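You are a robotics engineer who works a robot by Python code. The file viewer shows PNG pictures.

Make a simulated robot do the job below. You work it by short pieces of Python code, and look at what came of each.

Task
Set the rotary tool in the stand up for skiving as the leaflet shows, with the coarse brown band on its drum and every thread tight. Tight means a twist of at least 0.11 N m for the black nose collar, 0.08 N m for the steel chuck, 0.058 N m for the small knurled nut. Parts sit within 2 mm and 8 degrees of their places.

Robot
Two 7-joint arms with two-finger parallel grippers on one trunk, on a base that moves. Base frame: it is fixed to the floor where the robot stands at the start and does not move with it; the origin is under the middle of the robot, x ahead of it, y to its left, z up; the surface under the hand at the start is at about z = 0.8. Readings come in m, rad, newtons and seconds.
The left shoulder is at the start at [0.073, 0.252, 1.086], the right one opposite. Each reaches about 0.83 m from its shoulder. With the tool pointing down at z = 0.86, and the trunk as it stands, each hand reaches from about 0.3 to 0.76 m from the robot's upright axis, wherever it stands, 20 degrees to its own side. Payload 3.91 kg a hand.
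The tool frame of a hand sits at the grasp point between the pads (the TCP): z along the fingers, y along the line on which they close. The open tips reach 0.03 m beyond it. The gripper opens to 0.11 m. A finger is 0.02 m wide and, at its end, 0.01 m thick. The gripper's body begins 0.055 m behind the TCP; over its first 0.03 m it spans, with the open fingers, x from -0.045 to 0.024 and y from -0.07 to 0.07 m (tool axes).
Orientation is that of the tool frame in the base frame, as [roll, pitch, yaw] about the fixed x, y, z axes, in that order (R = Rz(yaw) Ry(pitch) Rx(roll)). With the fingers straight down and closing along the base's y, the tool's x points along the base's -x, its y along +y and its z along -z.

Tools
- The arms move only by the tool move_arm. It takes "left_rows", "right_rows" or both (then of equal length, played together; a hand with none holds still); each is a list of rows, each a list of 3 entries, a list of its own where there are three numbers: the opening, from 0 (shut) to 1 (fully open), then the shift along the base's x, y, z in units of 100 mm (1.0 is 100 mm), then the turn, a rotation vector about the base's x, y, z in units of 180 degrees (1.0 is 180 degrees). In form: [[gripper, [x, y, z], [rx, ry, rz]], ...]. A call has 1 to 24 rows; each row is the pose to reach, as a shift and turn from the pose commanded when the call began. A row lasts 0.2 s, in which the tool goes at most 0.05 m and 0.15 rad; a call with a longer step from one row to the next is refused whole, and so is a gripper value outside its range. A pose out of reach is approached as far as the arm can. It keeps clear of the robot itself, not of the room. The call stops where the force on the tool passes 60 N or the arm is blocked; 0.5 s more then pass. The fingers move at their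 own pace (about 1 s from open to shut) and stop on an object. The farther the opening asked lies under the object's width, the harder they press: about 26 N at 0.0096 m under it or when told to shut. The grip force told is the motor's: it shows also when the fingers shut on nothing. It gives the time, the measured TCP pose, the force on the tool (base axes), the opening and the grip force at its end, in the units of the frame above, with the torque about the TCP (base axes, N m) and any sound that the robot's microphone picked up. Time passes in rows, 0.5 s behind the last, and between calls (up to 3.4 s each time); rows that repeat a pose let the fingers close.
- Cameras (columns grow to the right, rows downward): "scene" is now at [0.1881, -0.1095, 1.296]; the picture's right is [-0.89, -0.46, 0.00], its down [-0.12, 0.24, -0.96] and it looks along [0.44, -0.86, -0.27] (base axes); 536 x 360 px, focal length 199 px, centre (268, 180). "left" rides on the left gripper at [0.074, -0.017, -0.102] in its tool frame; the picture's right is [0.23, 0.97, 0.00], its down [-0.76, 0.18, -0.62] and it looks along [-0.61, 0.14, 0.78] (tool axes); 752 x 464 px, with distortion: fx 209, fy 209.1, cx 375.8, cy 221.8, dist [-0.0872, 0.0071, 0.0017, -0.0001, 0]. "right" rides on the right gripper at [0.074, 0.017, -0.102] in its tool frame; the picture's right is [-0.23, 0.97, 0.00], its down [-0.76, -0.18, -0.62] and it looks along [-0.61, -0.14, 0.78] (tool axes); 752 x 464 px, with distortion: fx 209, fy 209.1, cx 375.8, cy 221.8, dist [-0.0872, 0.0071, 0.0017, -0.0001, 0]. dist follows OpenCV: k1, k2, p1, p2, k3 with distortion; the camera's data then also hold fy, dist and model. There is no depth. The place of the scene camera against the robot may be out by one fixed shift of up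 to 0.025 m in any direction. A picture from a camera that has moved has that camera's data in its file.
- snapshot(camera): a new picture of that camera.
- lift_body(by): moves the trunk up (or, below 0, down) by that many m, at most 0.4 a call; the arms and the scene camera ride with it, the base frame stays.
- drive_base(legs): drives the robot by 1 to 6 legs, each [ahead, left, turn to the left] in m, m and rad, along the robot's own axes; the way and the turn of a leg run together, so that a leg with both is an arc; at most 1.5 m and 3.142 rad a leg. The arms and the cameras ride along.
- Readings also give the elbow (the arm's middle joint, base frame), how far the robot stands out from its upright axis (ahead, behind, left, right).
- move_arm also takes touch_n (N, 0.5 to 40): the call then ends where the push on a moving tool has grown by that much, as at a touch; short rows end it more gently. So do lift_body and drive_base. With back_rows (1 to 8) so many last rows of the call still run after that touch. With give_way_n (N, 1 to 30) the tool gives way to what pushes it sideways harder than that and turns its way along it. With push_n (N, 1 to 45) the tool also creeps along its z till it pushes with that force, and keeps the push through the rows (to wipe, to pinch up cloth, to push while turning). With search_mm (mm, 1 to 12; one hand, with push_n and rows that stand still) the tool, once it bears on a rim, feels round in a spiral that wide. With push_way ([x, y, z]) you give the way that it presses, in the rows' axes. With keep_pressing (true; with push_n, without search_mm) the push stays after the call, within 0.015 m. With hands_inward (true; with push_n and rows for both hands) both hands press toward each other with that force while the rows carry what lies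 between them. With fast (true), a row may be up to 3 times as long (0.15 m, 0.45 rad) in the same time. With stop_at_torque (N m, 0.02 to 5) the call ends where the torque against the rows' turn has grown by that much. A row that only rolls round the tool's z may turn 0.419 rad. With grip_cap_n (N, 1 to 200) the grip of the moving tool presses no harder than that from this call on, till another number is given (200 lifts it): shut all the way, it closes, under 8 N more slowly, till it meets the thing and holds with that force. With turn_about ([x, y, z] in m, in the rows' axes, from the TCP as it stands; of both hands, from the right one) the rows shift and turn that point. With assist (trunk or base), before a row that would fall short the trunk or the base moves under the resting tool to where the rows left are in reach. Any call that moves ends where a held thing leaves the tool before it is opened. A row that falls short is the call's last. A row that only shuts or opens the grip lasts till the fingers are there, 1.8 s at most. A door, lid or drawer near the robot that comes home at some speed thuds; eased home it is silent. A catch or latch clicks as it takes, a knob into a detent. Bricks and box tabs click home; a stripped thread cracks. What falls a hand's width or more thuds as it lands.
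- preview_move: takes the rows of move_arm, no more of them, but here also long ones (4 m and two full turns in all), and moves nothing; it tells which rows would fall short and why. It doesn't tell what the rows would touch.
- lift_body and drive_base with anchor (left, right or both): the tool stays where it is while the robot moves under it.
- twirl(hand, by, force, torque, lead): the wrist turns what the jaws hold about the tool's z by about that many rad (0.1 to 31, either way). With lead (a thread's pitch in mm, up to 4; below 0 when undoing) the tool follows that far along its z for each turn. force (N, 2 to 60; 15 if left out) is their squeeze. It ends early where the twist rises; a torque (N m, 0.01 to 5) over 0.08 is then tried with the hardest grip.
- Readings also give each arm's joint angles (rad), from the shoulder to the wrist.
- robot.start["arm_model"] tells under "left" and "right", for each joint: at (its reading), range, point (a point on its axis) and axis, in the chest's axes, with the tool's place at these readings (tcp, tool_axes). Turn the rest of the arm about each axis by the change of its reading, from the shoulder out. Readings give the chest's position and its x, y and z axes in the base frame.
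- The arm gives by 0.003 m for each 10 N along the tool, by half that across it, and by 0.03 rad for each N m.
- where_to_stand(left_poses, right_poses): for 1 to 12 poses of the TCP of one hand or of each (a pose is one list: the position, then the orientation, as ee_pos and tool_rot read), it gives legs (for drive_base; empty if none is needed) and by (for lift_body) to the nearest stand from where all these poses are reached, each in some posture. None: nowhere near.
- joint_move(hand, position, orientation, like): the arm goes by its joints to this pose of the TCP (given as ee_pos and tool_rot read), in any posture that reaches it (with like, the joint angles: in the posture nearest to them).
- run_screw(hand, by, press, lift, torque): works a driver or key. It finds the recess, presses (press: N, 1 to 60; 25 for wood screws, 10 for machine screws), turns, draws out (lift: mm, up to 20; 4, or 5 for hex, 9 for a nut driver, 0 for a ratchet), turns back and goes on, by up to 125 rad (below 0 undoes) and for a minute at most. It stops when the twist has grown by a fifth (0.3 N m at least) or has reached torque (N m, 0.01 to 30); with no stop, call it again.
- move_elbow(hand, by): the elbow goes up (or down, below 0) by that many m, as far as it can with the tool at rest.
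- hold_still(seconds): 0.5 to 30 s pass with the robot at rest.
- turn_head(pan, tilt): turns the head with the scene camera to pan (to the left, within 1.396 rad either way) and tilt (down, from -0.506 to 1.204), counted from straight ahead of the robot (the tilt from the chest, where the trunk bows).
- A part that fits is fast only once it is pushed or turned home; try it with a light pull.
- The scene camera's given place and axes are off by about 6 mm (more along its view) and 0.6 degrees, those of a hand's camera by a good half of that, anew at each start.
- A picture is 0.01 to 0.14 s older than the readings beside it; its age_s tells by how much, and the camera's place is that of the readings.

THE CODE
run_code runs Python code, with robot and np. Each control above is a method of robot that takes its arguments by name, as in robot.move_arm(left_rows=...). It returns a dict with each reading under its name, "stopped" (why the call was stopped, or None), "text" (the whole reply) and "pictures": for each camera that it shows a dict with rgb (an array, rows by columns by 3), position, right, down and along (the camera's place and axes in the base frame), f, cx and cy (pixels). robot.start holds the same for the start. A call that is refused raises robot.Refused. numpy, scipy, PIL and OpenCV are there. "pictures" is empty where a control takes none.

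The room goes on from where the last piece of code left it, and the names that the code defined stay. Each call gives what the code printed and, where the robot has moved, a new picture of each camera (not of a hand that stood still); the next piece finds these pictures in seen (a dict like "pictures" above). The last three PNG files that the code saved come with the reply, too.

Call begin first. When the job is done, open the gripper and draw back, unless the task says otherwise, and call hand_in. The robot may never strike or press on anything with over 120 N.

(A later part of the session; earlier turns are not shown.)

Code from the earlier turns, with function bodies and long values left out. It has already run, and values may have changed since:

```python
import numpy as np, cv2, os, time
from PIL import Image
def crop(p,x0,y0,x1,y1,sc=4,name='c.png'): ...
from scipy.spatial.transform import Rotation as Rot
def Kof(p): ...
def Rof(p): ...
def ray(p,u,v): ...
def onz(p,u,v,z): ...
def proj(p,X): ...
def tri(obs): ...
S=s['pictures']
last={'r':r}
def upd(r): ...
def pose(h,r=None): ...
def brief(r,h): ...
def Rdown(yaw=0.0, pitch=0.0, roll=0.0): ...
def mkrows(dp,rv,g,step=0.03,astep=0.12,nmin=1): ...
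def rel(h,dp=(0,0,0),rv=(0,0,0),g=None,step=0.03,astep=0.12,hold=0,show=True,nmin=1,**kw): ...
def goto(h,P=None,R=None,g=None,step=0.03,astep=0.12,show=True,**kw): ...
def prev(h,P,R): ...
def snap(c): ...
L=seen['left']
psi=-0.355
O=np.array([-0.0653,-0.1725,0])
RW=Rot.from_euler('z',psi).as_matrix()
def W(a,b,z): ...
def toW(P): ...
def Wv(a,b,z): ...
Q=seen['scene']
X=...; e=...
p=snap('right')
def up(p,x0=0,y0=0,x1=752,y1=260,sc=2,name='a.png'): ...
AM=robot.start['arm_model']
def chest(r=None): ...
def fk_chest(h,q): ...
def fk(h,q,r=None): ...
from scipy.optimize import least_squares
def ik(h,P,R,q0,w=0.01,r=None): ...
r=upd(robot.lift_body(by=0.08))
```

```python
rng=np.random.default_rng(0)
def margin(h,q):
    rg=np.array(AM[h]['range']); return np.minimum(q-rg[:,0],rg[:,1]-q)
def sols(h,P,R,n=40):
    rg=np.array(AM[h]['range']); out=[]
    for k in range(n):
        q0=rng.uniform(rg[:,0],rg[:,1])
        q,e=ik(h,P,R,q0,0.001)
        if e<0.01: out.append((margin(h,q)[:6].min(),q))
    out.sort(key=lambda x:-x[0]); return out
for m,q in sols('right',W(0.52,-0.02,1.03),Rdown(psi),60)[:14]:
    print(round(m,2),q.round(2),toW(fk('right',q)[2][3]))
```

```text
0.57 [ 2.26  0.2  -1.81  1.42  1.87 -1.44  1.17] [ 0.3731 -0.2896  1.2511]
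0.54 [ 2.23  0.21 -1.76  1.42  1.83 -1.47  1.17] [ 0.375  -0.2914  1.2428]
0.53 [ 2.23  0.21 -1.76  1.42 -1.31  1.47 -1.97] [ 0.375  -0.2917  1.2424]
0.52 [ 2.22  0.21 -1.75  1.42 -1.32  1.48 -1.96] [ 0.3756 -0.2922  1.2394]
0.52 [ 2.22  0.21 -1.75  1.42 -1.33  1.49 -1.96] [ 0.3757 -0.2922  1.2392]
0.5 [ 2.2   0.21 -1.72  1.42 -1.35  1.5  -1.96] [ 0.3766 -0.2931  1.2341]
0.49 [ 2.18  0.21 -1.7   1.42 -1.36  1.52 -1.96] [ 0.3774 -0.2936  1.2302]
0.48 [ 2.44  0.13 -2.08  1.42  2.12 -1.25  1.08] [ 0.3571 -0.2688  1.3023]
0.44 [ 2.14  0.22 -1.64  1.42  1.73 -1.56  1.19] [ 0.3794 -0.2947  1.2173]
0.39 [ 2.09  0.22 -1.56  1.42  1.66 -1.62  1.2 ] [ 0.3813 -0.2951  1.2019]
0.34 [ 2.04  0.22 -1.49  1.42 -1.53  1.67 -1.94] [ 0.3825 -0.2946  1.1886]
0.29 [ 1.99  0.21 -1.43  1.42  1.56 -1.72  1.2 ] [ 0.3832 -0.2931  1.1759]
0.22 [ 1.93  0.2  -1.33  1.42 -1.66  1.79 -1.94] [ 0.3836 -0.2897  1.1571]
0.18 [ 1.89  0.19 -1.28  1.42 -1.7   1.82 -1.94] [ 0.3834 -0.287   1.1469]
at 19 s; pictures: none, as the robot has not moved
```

```python
r=goto('right',W(0.45,-0.32,1.24),Rdown(psi,0.5))
print(r['right_joint angles'])
Pt=W(0.45,-0.25,1.2);Rt=Rdown(psi,0.5)
q,e=ik('right',Pt,Rt,np.array([2.26,0.4,-1.7,1.6,1.87,-1.44,1.17]));print(q,e)
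try:
    r=upd(robot.joint_move(hand='right',position=Pt.tolist(),orientation=Rot.from_matrix(Rt).as_euler('xyz').tolist(),like=q.tolist()));print(r['text'])
except robot.Refused as ex: print('refused',ex)
```

```text
right t 21.7 pos [0.2445, -0.6272, 1.2422] rot [-3.138, 0.497, 2.787] F [0.0, 0.2, 0.4] T [-0.02, 0.03, 0.0] open 0.1101 gf 0.0 stopped None ["right joints allow a turn about the tool's z of: [2.094, -3.84]"]
[-0.52, 2.023, 1.588, 2.007, 1.689, -1.682, 0.894]
[ 2.5562  0.9961 -1.5836  2.1187  1.6344 -1.5935  1.1237] 4.866588306655575e-05
t: 28.6
left_ee_pos: [0.3291, -0.1258, 1.2614]
left_tool_rot: [3.139, 0.0, 2.791]
left_wrist_force: [-0.6, -0.2, 0.0]
left_torque: [0.0, 0.01, 0.04]
left_opening: 0.1101
left_gripper_force: 0.0
left_joint angles: [2.454, 0.696, -1.237, 1.906, -0.96, 2.007, -1.726]
left_elbow: [0.3597, 0.1403, 1.3067]
right_ee_pos: [0.27, -0.5616, 1.1993]
right_tool_rot: [3.138, 0.498, 2.782]
right_wrist_force: [0.4, 0.8, -0.4]
right_torque: [0.0, 0.0, 0.01]
right_opening: 0.1101
right_gripper_force: 0.0
right_joint angles: [2.477, 0.995, -1.497, 2.117, 1.613, -1.634, 1.131]
right_elbow: [-0.0263, -0.7353, 1.2701]
trunk travel left (down, up): [-0.429, 0.085]
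robot x, y, heading: [-0.0653, -0.1726, -0.355]
stands out: [0.479, 0.28, 0.516, 0.58]
chest position: [-0.0365, -0.1835, 1.1794]
chest axes: [[0.8617, -0.3188, -0.3948], [0.347, 0.9379, -0.0001], [0.3703, -0.137, 0.9188]]
head pan, tilt: [-0.302, 0.298]
at 29 s; pictures: scene, right
```

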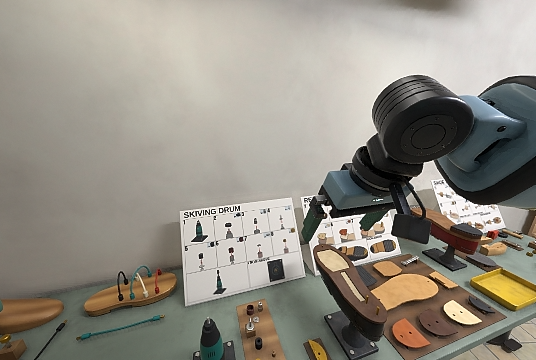

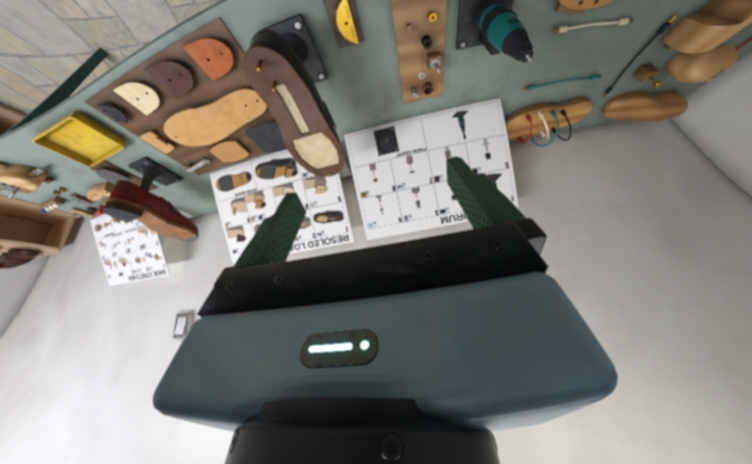

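```python
pa=p; pb=seen['right']
LUL=tri([(pa,516.5,180.5),(pb,521,215),(L,90,283)]);print('UL',toW(LUL[0]),LUL[1])
LLR=tri([(pa,237.5,59),(pb,345,135.5)]);print('LR',toW(LLR[0]),LLR[1])
LUR=tri([(pa,302,222),(pb,366,240)]);print('UR',toW(LUR[0]),LUR[1])
print('LL',toW(onz(pb,501,99.5,0.805)))
r=goto('right',W(0.66,-0.13,1.10),Rdown(psi,0.85))
r=goto('right',W(0.76,-0.08,1.04),Rdown(psi,0.85),step=0.02)
print(r['right_joint angles'],toW(r['right_elbow']))
p1=snap('right');up(p1,150,0,650,260,3)
```

```text
UL [0.8877 0.0683 1.062 ] [0.0037, 0.0059, 0.0023]
LR [ 0.7414 -0.3531  0.8018] [0.0, 0.0]
UR [ 0.9333 -0.3639  1.0469] [0.0032, 0.0032]
LL [0.7356 0.0644 0.805 ]
right t 30.9 pos [0.5084, -0.5232, 1.1025] rot [-3.138, 0.847, 2.787] F [-0.3, 0.1, -0.2] T [0.0, -0.02, -0.01] open 0.1101 gf 0.0 stopped None ["right joints allow a turn about the tool's z of: [2.967, -4.538]"]
right t 32.7 pos [0.6198, -0.5137, 1.0374] rot [-3.134, 0.855, 2.792] F [-0.4, -0.3, -0.1] T [0.0, 0.0, 0.0] open 0.1101 gf 0.0 stopped None ["right joints allow a turn about the tool's z of: [2.793, -4.189]"]
[2.03, 0.182, -1.696, 0.99, 0.955, -0.965, 1.056] [ 0.3807 -0.2807  1.1772]
at 33 s; pictures: scene, right, a.png
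```

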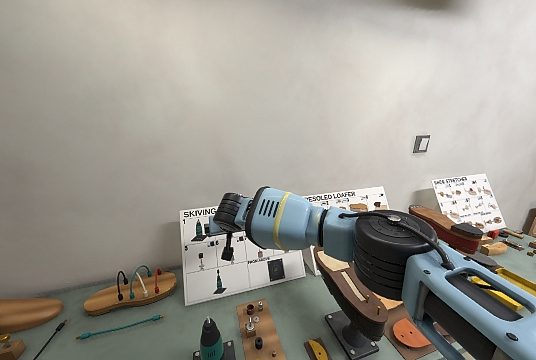

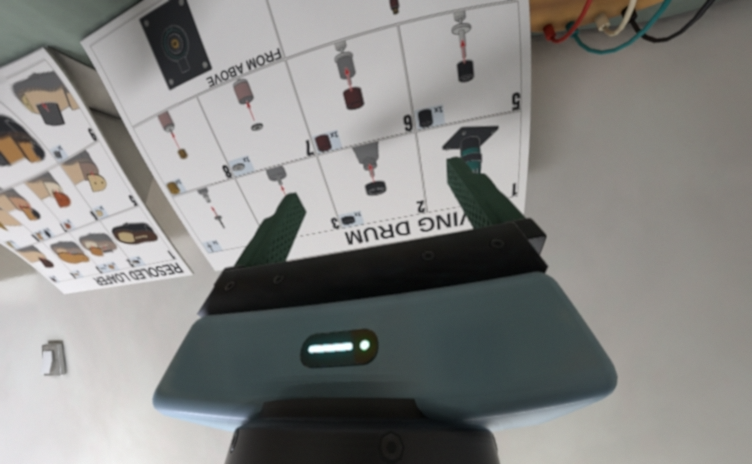

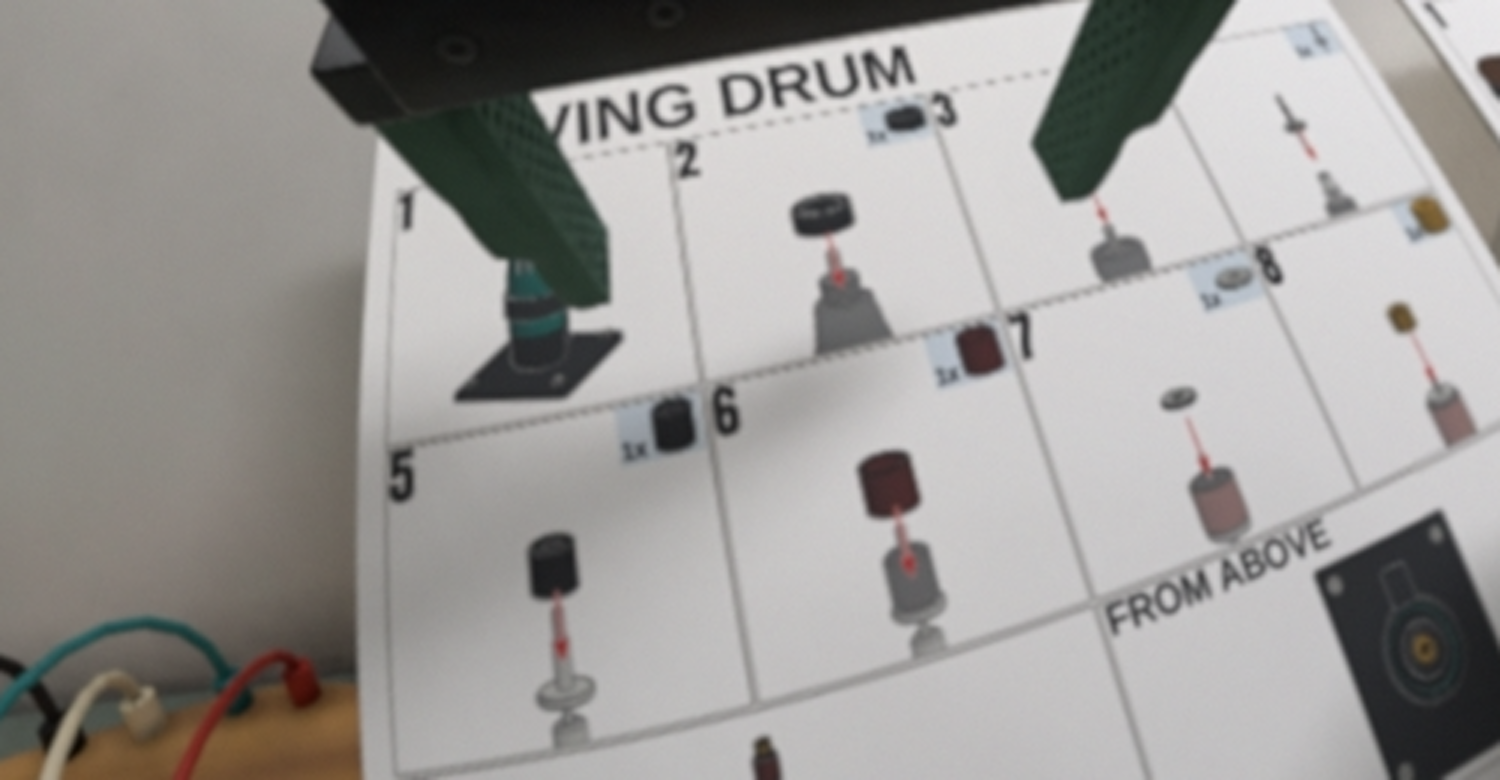

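```python
lo=W(0.738,0.066,0.803); ex=Wv(0,-1,0); ey=Wv(0.152,0,0.26); ey/=np.linalg.norm(ey)
def rect(p,x0,x1,y0,y1,res=0.0003):
    xs=np.arange(x0,x1,res); ys=np.arange(y1,y0,-res)
    Xg,Yg=np.meshgrid(xs,ys); Pts=lo+Xg.reshape(-1,1)*ex+Yg.reshape(-1,1)*ey
    uv=fproj(p,Pts).reshape(len(ys),len(xs),2).astype(np.float32)
    return cv2.remap(np.ascontiguousarray(p['rgb']),uv[...,0],uv[...,1],cv2.INTER_CUBIC)
def fproj(p,X):
    K,d=Kof(p); Xc=(np.atleast_2d(X)-p['position'])@Rof(p)
    x=Xc[:,0]/Xc[:,2];y=Xc[:,1]/Xc[:,2];r2=x*x+y*y
    k=1+d[0]*r2+d[1]*r2*r2+d[4]*r2**3
    xd=x*k+2*d[2]*x*y+d[3]*(r2+2*x*x); yd=y*k+d[2]*(r2+2*y*y)+2*d[3]*x*y
    return np.c_[K[0,0]*xd+K[0,2],K[1,1]*yd+K[1,2]]
def avgsnap(c,n=4):
    ps=[snap(c) for i in range(n)]; p=dict(ps[-1]); p['rgb']=np.mean([q['rgb'] for q in ps],0).round().astype(np.uint8); return p
r=goto('right',W(0.81,-0.20,1.05),Rdown(psi,1.1),step=0.02)
p2=avgsnap('right')
Image.fromarray(rect(p2,0.1,0.43,0.05,0.28,0.00025)).save('a.png')
```

```text
right t 34.5 pos [0.6235, -0.6419, 1.0512] rot [3.134, 1.1, 2.782] F [1.3, -0.9, 0.0] T [0.0, -0.02, -0.02] open 0.1101 gf 0.1 stopped None ["right joints allow a turn about the tool's z of: [3.142, -4.538]"]
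at 34 s; pictures: scene, right, a.png
```

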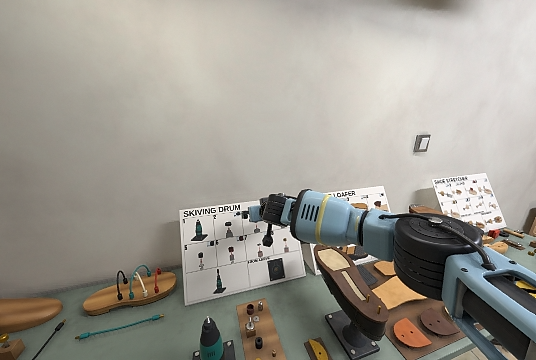

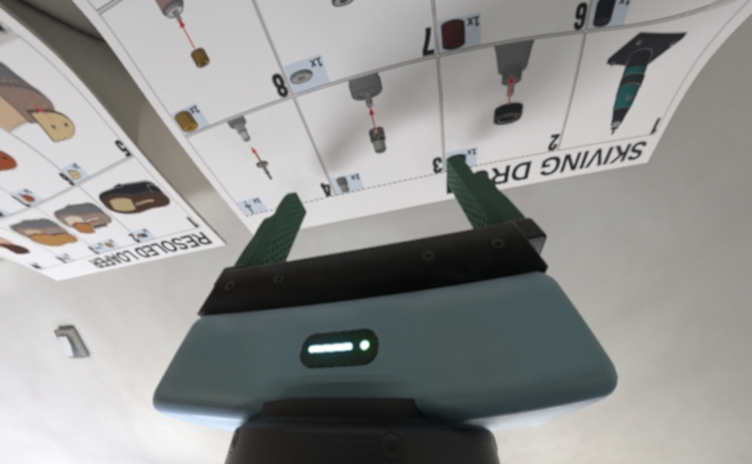

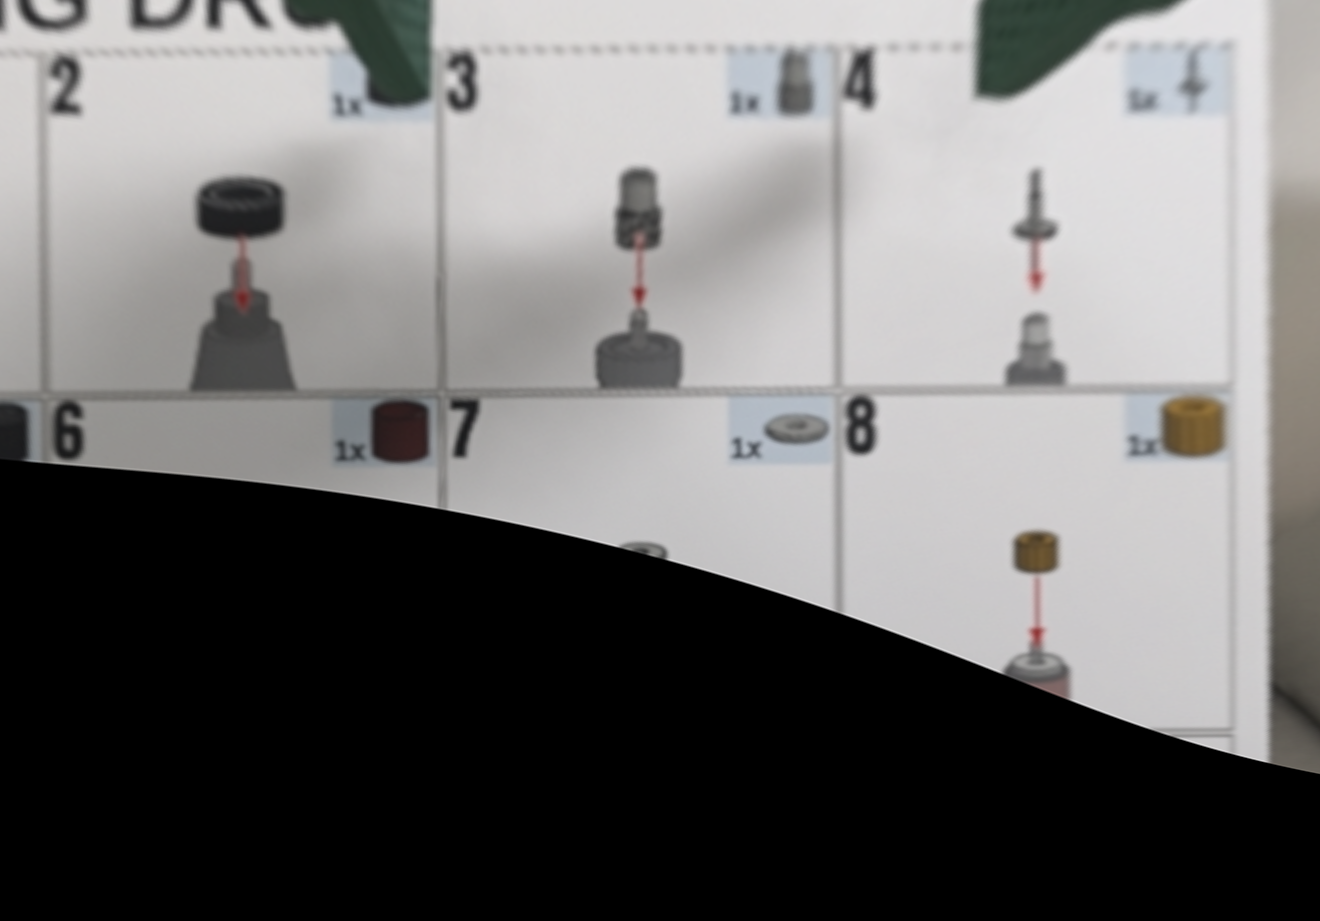

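```python
r=goto('right',W(0.76,-0.12,1.03),Rdown(psi,0.8),step=0.02)
r=goto('right',W(0.745,-0.11,0.955),Rdown(psi,0.7),step=0.02)
p3=avgsnap('right')
Image.fromarray(rect(p3,0.0,0.43,0.0,0.2,0.0003)).save('a.png')
Image.fromarray(rect(p3,0.07,0.15,0.0,0.1,0.0001)).save('b.png')
```

```text
right t 36.0 pos [0.6066, -0.5494, 1.03] rot [-3.139, 0.797, 2.791] F [-0.2, -0.4, -0.1] T [0.0, 0.01, 0.0] open 0.1101 gf 0.1 stopped None ["right joints allow a turn about the tool's z of: [2.793, -4.014]"]
right t 37.3 pos [0.5934, -0.5349, 0.9539] rot [-3.141, 0.707, 2.791] F [-0.2, -0.3, 0.2] T [-0.02, -0.06, 0.0] open 0.1101 gf 0.1 stopped None ["right joints allow a turn about the tool's z of: [2.793, -4.014]"]
at 37 s; pictures: scene, right, a.png, b.png
```

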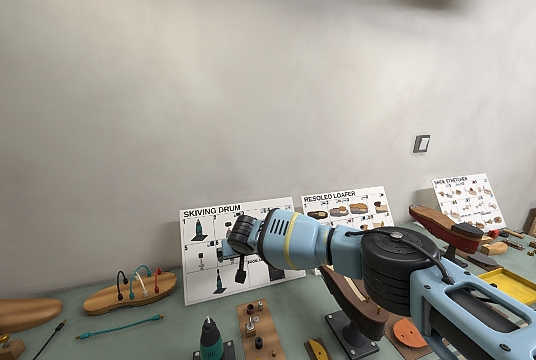

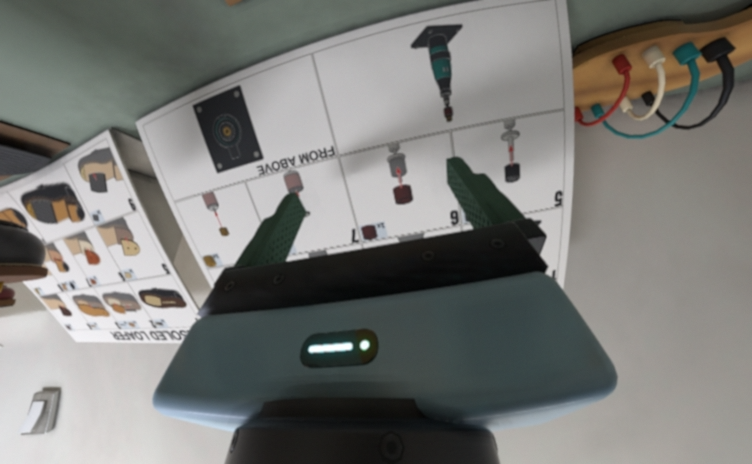

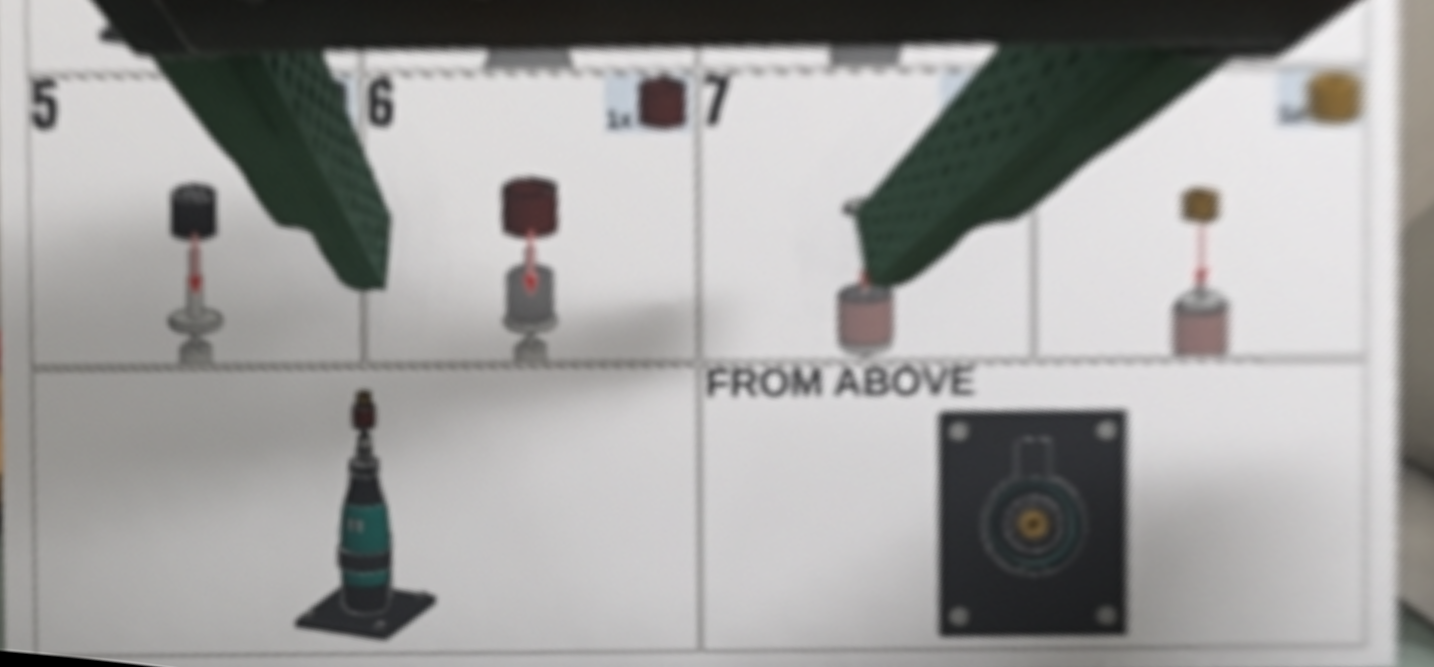

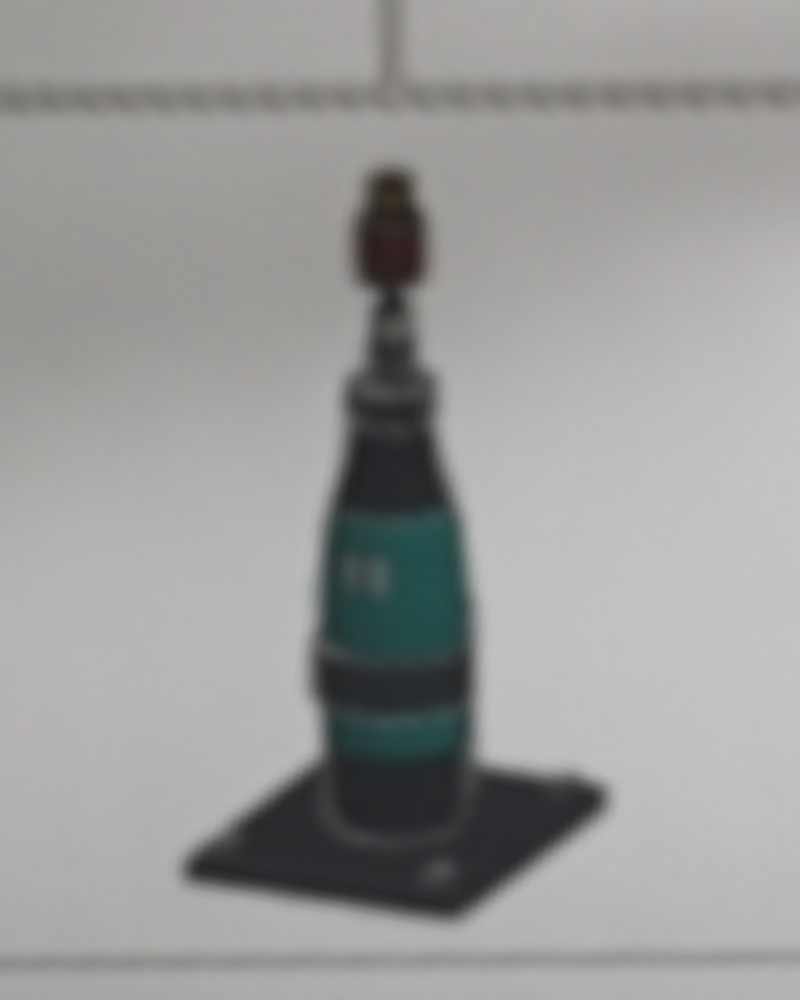

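```python
r=goto('right',W(0.70,-0.13,1.02),Rdown(psi,0.5),step=0.02)
r=goto('right',W(0.60,-0.14,0.96),Rdown(psi,0.0),step=0.02)
print(r['right_joint angles'],toW(r['right_elbow']))
b1=avgsnap('right');up(b1,250,0,550,260,4)
```

```text
right t 38.8 pos [0.5476, -0.538, 1.0201] rot [3.138, 0.493, 2.781] F [0.2, -0.5, -0.5] T [0.0, 0.0, -0.03] open 0.1101 gf 0.0 stopped None ["right joints allow a turn about the tool's z of: [2.094, -3.84]"]
right t 40.6 pos [0.4485, -0.5107, 0.9601] rot [-3.141, 0.009, 2.784] F [-0.1, -0.6, 0.2] T [-0.02, 0.06, 0.0] open 0.1101 gf 0.0 stopped None ["right joints allow a turn about the tool's z of: [2.094, -3.84]"]
[1.977, 0.377, -1.632, 1.211, 1.587, -1.51, 0.838] [ 0.3692 -0.3455  1.1688]
at 41 s; pictures: scene, right, a.png
```

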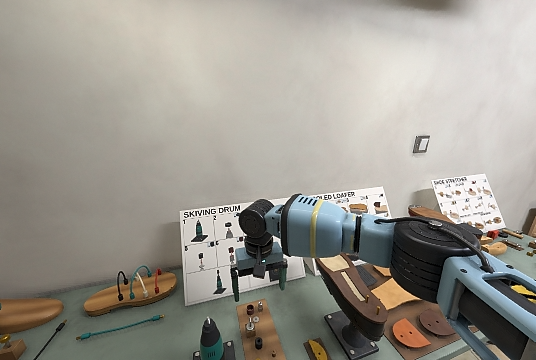

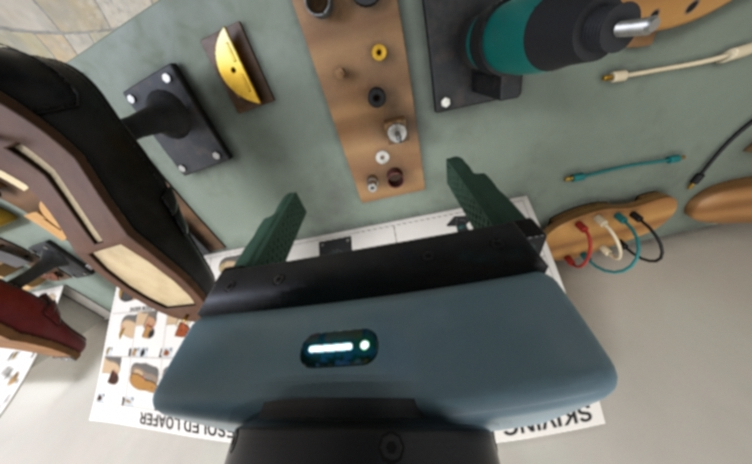

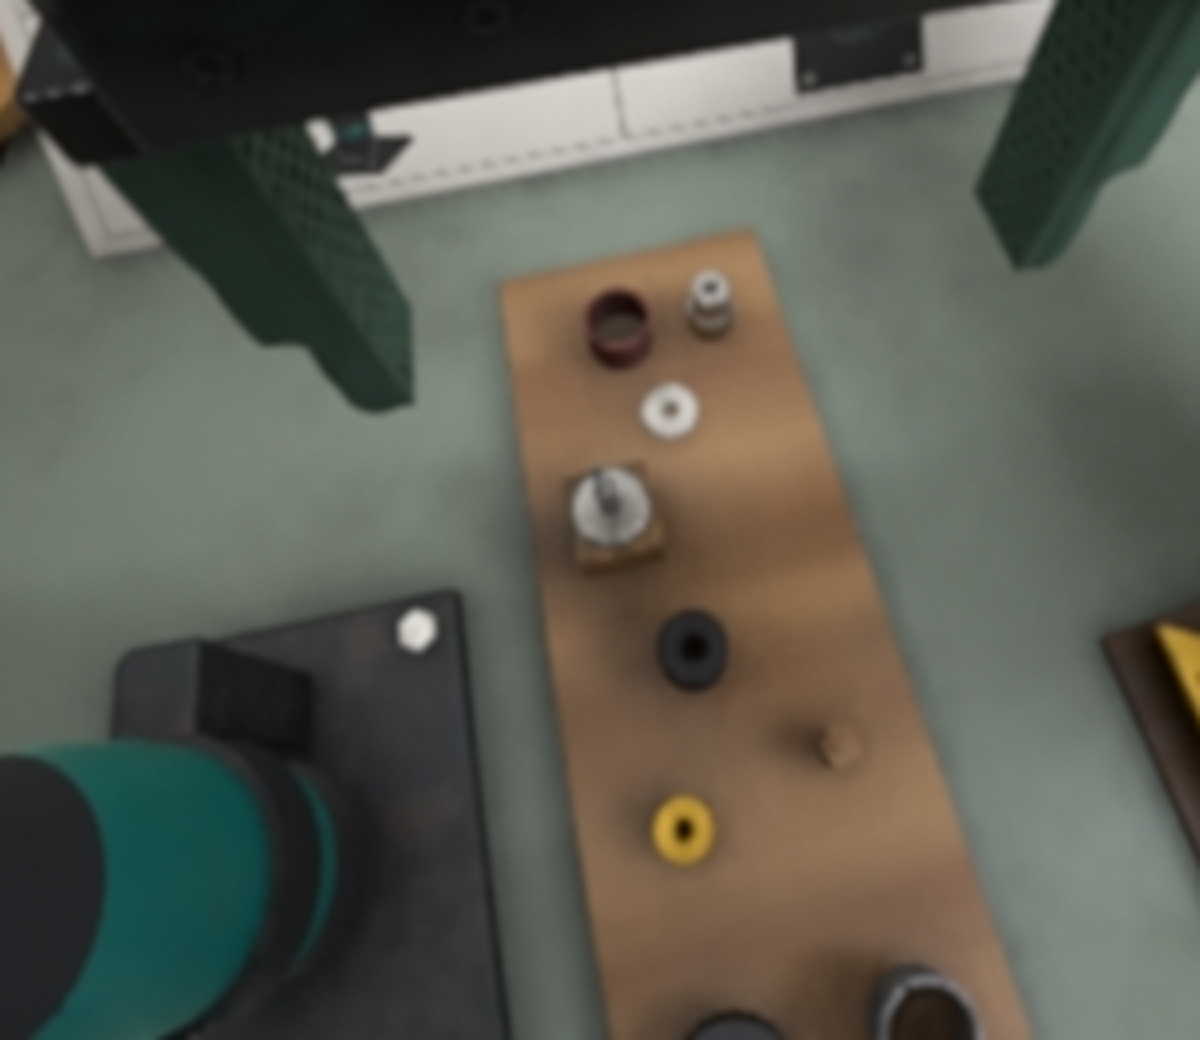

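```python
views=[]
def view(h,n=3,tag=''):
    p=avgsnap(h,n); P,R=pose(h); p['h']=h;p['P']=P;p['R']=R;p['tag']=tag; views.append(p); return p
def settle(h): return rel(h,show=False,hold=1)
r=goto('right',W(0.56,-0.14,1.04),Rdown(psi,0.0),show=False)
for a,b,z,yaw in [(0.54,-0.12,1.04,0),(0.52,-0.12,1.04,0.8),(0.52,-0.12,1.04,1.57),(0.52,-0.12,1.04,2.35),(0.52,-0.12,1.04,3.14)]:
    r=goto('right',W(a,b,z),Rdown(psi+yaw),show=False,astep=0.14);r=settle('right');brief(r,'right');view('right')
def sheet(ps,x0=150,x1=600,y0=0,y1=250,sc=1.0,cols=3,name='a.png'):
    ims=[cv2.resize(np.ascontiguousarray(p['rgb'][y0:y1,x0:x1]),None,fx=sc,fy=sc,interpolation=cv2.INTER_CUBIC) for p in ps]
    while len(ims)%cols: ims.append(ims[0]*0)
    Image.fromarray(np.vstack([np.hstack(ims[i:i+cols]) for i in range(0,len(ims),cols)])).save(name)
sheet(views)
v=views[0];print((v['position']-v['P'])@v['R'],v['R'].T@Rof(v))
```

```text
right t 42.9 pos [0.398, -0.4722, 1.0409] rot [-3.138, -0.003, 2.786] F [-0.3, 0.2, -0.7] T [0.01, 0.01, -0.02] open 0.1101 gf 0.0 stopped None ["right joints allow a turn about the tool's z of: [1.92, -4.014]"]
right t 45.0 pos [0.38, -0.4656, 1.0394] rot [-3.139, 0.0, -2.702] F [-0.8, -0.8, -0.6] T [0.0, 0.01, 0.01] open 0.1101 gf 0.0 stopped None ["right joints allow a turn about the tool's z of: [2.618, -3.316]"]
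right t 47.1 pos [0.38, -0.4678, 1.0396] rot [3.137, 0.0, -1.924] F [0.3, -0.4, -0.2] T [-0.02, 0.0, 0.02] open 0.1101 gf 0.1 stopped None ["right joints allow a turn about the tool's z of: [3.491, -2.443]"]
right t 49.2 pos [0.3819, -0.4644, 1.0401] rot [-3.139, 0.001, -1.143] F [0.4, -0.1, -0.4] T [0.01, -0.03, 0.0] open 0.1101 gf 0.2 stopped None ["right joints allow a turn about the tool's z of: [4.189, -1.745]"]
right t 51.3 pos [0.3807, -0.4669, 1.0389] rot [-3.139, 0.003, -0.357] F [0.6, 0.6, 0.0] T [0.0, -0.02, 0.02] open 0.1101 gf 0.0 stopped None ["right joints allow a turn about the tool's z of: [5.061, -0.873]"]
[ 0.0748  0.0167 -0.1008] [[-0.2273 -0.7619 -0.6065]
 [ 0.9738 -0.177  -0.1427]
 [ 0.0014 -0.6231  0.7822]]
at 51 s; pictures: scene, right, a.png
```

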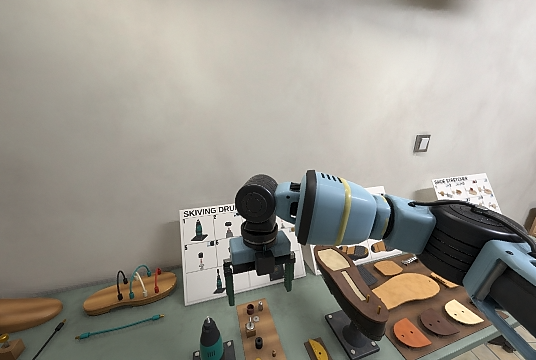

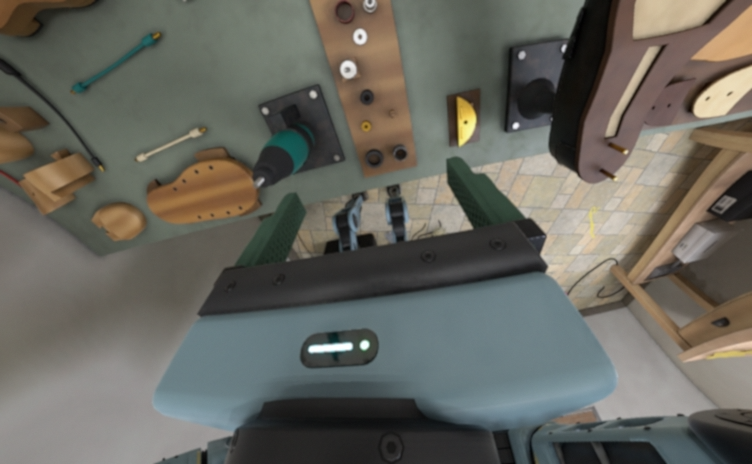

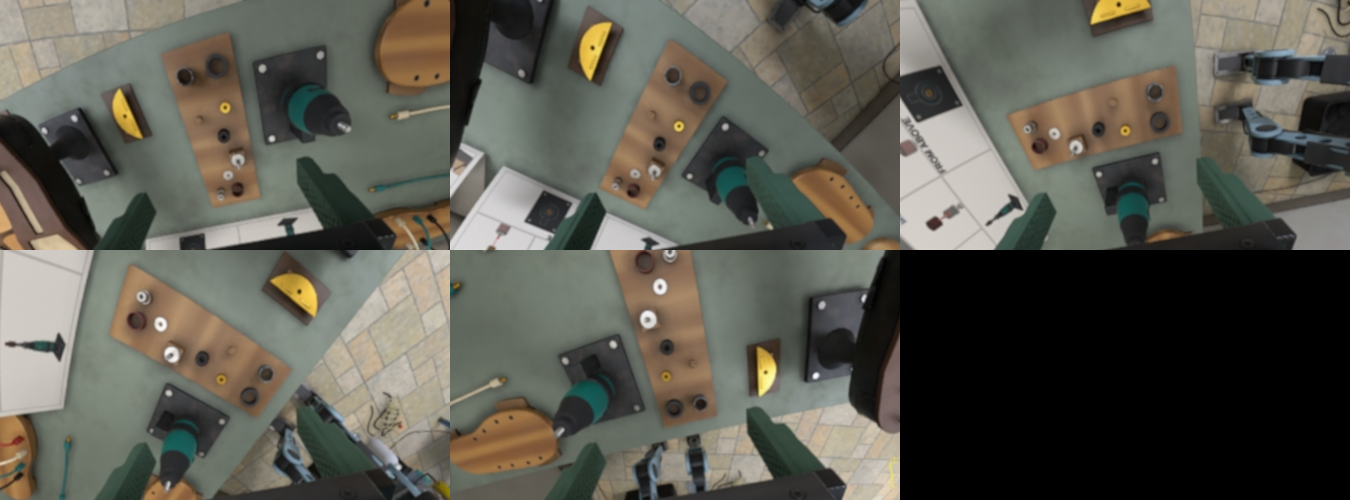

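```python
for v in views:
    print((v['position']-v['P'])@v['R'],Rot.from_matrix(v['R'].T@Rof(v)).as_rotvec())
for i in range(3):
    r=upd(robot.hold_still(seconds=0.5)); p=snap('right'); print(r['right_ee_pos'],r['right_tool_rot'],p['position'],p['along'],r['right_wrist_force'],r['right_torque'], fk('right',r['right_joint angles'])[0])
```

```text
[ 0.0748  0.0167 -0.1008] [-0.4769 -0.6035  1.7232]
[ 0.0763  0.0173 -0.101 ] [-0.4795 -0.6041  1.7229]
[ 0.0746  0.0181 -0.1014] [-0.4802 -0.6029  1.7195]
[ 0.0742  0.0204 -0.1012] [-0.4789 -0.6038  1.7257]
[ 0.0715  0.0178 -0.1006] [-0.4808 -0.6002  1.7242]
[0.3807, -0.4669, 1.0389] [-3.139, 0.003, -0.357] [ 0.4417 -0.5088  1.1392] [-0.5216  0.3453 -0.7803] [0.6, -0.7, -0.4] [0.04, -0.01, 0.03] [ 0.3804 -0.4659  1.0411]
[0.3807, -0.4669, 1.0389] [-3.139, 0.003, -0.357] [ 0.4417 -0.5088  1.1392] [-0.5215  0.3453 -0.7803] [-0.3, 0.0, 0.3] [-0.02, 0.01, 0.0] [ 0.3804 -0.4659  1.0411]
[0.3807, -0.4669, 1.0389] [-3.139, 0.003, -0.357] [ 0.4417 -0.5089  1.1392] [-0.5216  0.3453 -0.7803] [0.4, 0.0, 0.5] [-0.01, 0.01, -0.01] [ 0.3804 -0.4659  1.0411]
at 53 s; pictures: scene
```

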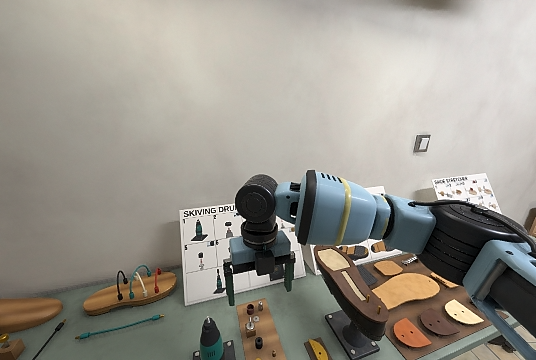

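```python
for a,b,z,yaw in [(0.47,-0.15,1.03,3.14),(0.50,-0.14,1.13,2.4),(0.52,-0.14,0.93,1.57),(0.60,-0.14,0.93,1.57),(0.44,-0.14,0.93,1.57)]:
    if z<1.0 and abs(Rot.from_matrix(pose('right')[1]@Rdown(psi+yaw).T).magnitude())>0.1:
        goto('right',W(a,b,1.04),Rdown(psi+yaw),show=False,astep=0.14)
    r=goto('right',W(a,b,z),Rdown(psi+yaw),show=False,astep=0.14,step=0.02);r=settle('right');brief(r,'right');view('right')
sheet(views[5:])
```

```text
right t 54.6 pos [0.3215, -0.4758, 1.0306] rot [3.136, -0.002, -0.357] F [-0.4, -0.2, -0.1] T [0.01, 0.04, -0.01] open 0.1101 gf 0.1 stopped None ["right joints allow a turn about the tool's z of: [4.887, -1.047]"]
right t 56.8 pos [0.3575, -0.4746, 1.1324] rot [-3.14, -0.001, -1.096] F [-0.7, 0.5, 0.6] T [0.0, -0.01, -0.02] open 0.1101 gf 0.0 stopped None ["right joints allow a turn about the tool's z of: [4.363, -1.745]"]
right t 60.8 pos [0.3731, -0.4842, 0.9287] rot [-3.141, 0.004, -1.928] F [-0.4, -0.1, 0.1] T [0.0, -0.01, -0.04] open 0.1101 gf 0.0 stopped None ["right joints allow a turn about the tool's z of: [3.491, -2.443]"]
right t 62.7 pos [0.4492, -0.5114, 0.9305] rot [-3.141, 0.004, -1.928] F [-0.7, 0.3, -0.3] T [0.0, 0.03, -0.03] open 0.1101 gf 0.0 stopped None ["right joints allow a turn about the tool's z of: [3.665, -2.094]"]
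right t 65.4 pos [0.2987, -0.4576, 0.9295] rot [-3.139, -0.006, -1.927] F [0.3, -0.1, -0.1] T [0.01, -0.01, -0.01] open 0.1101 gf 0.0 stopped None ["right joints allow a turn about the tool's z of: [3.316, -2.618]"]
at 65 s; pictures: scene, right, a.png
```

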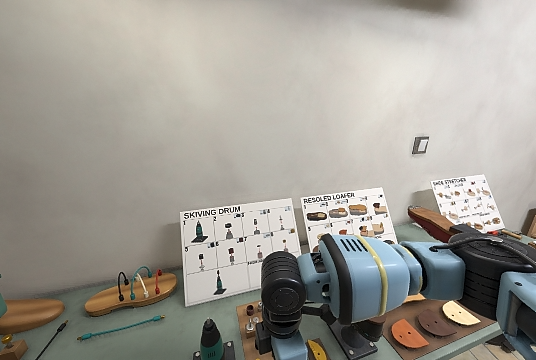

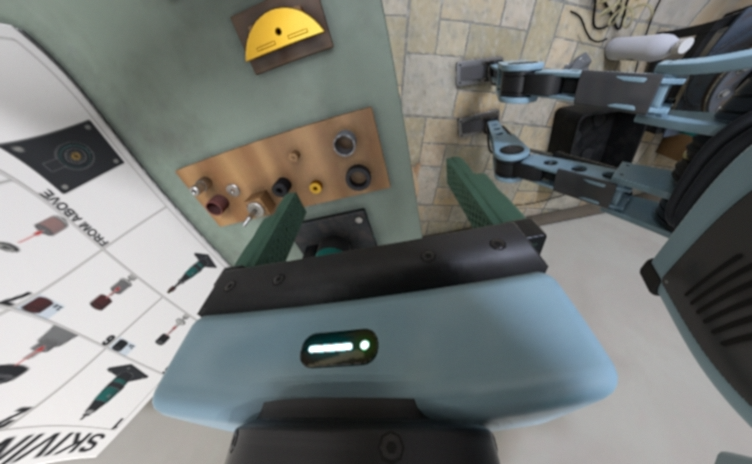

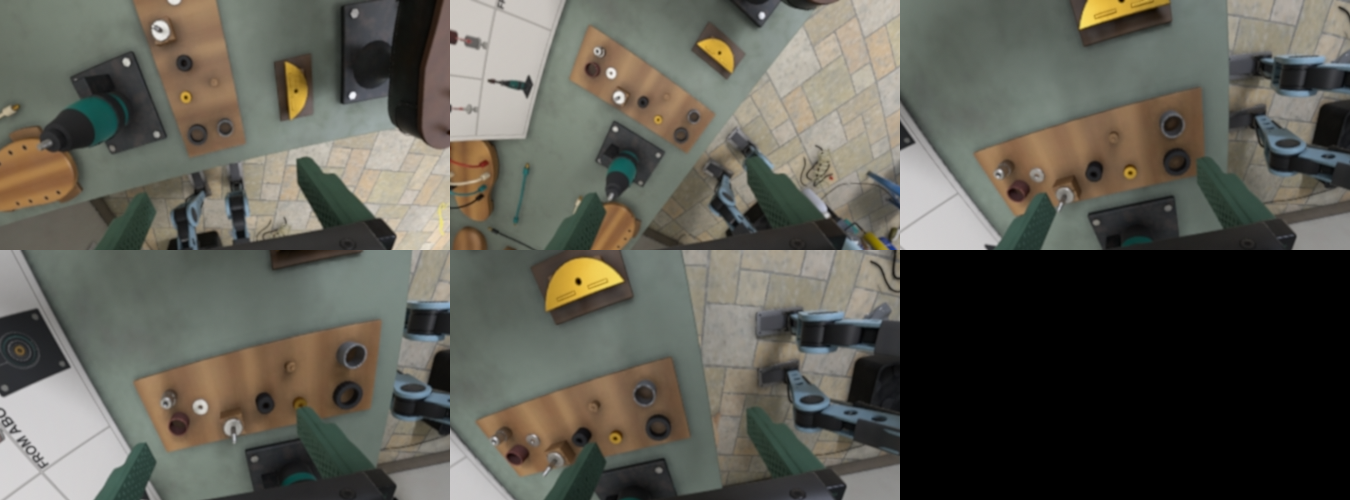

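```python
v0,v4,v2=views[0],views[4],views[2]
init={'nut':[(v0,375,107.5),(v4,366,126.5)],'washer':[(v0,378,175),(v4,360,37)],'drum':[(v0,374,136),(v4,367,97)],
'yel':[(v0,275,113),(v4,466,122)],'bFR':[(v0,413,69),(v4,337,158)],'bBR':[(v0,421,136),(v4,313,94)],'bFL':[(v0,471,55),(views[1],462,154)],'bBL':[(v4,266,111),(views[6],299,156)],
'sA':[(v0,230,114),(v4,522,55)]}
feat={}
for k,o in init.items():
    X,e=tri(o);feat[k]=X;print(k,toW(X),e)
feat.pop('sA')
def patch(p,X,half=0.012,res=0.0002,u=None,w=None):
    u=Wv(0,-1,0) if u is None else u; w=Wv(-1,0,0) if w is None else w
    n=int(round(half/res)); g=np.arange(-n,n+1)*res
    Xg,Yg=np.meshgrid(g,g); Pts=X+Xg.reshape(-1,1)*u+Yg.reshape(-1,1)*w
    uv=fproj(p,Pts).reshape(len(g),len(g),2).astype(np.float32)
    return cv2.remap(np.ascontiguousarray(p['rgb']),uv[...,0],uv[...,1],cv2.INTER_CUBIC)
def psheet(fe,vs,name='a.png',half=0.012,res=0.0002):
    rows=[]
    for k,X in fe.items():
        row=[]
        for v in vs:
            im=patch(v,X,half,res).copy();n=im.shape[0]//2
            im[n,::3]=(255,0,0);im[::3,n]=(255,0,0);im[0]=255;im[:,0]=255;row.append(im)
        rows.append(np.hstack(row))
    Image.fromarray(np.vstack(rows)).save(name)
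psheet(feat,views+[b1])
```

```text
nut [ 0.5161 -0.1124  0.814 ] [0.0056, 0.0056]
washer [ 0.6236 -0.1325  0.8076] [0.0056, 0.0056]
drum [ 0.5547 -0.1235  0.8151] [0.0051, 0.0051]
yel [ 0.4868 -0.263   0.8013] [0.0047, 0.0047]
bFR [ 0.4801 -0.0535  0.8136] [0.0047, 0.0047]
bBR [ 0.5755 -0.0504  0.8023] [0.0066, 0.0066]
bFL [0.478  0.014  0.8245] [0.0017, 0.0017]
bBL [ 0.5793 -0.0047  0.8701] [0.0034, 0.0034]
sA [ 0.4961 -0.6867  0.2556] [0.0368, 0.0368]
at 65 s; pictures: a.png
```

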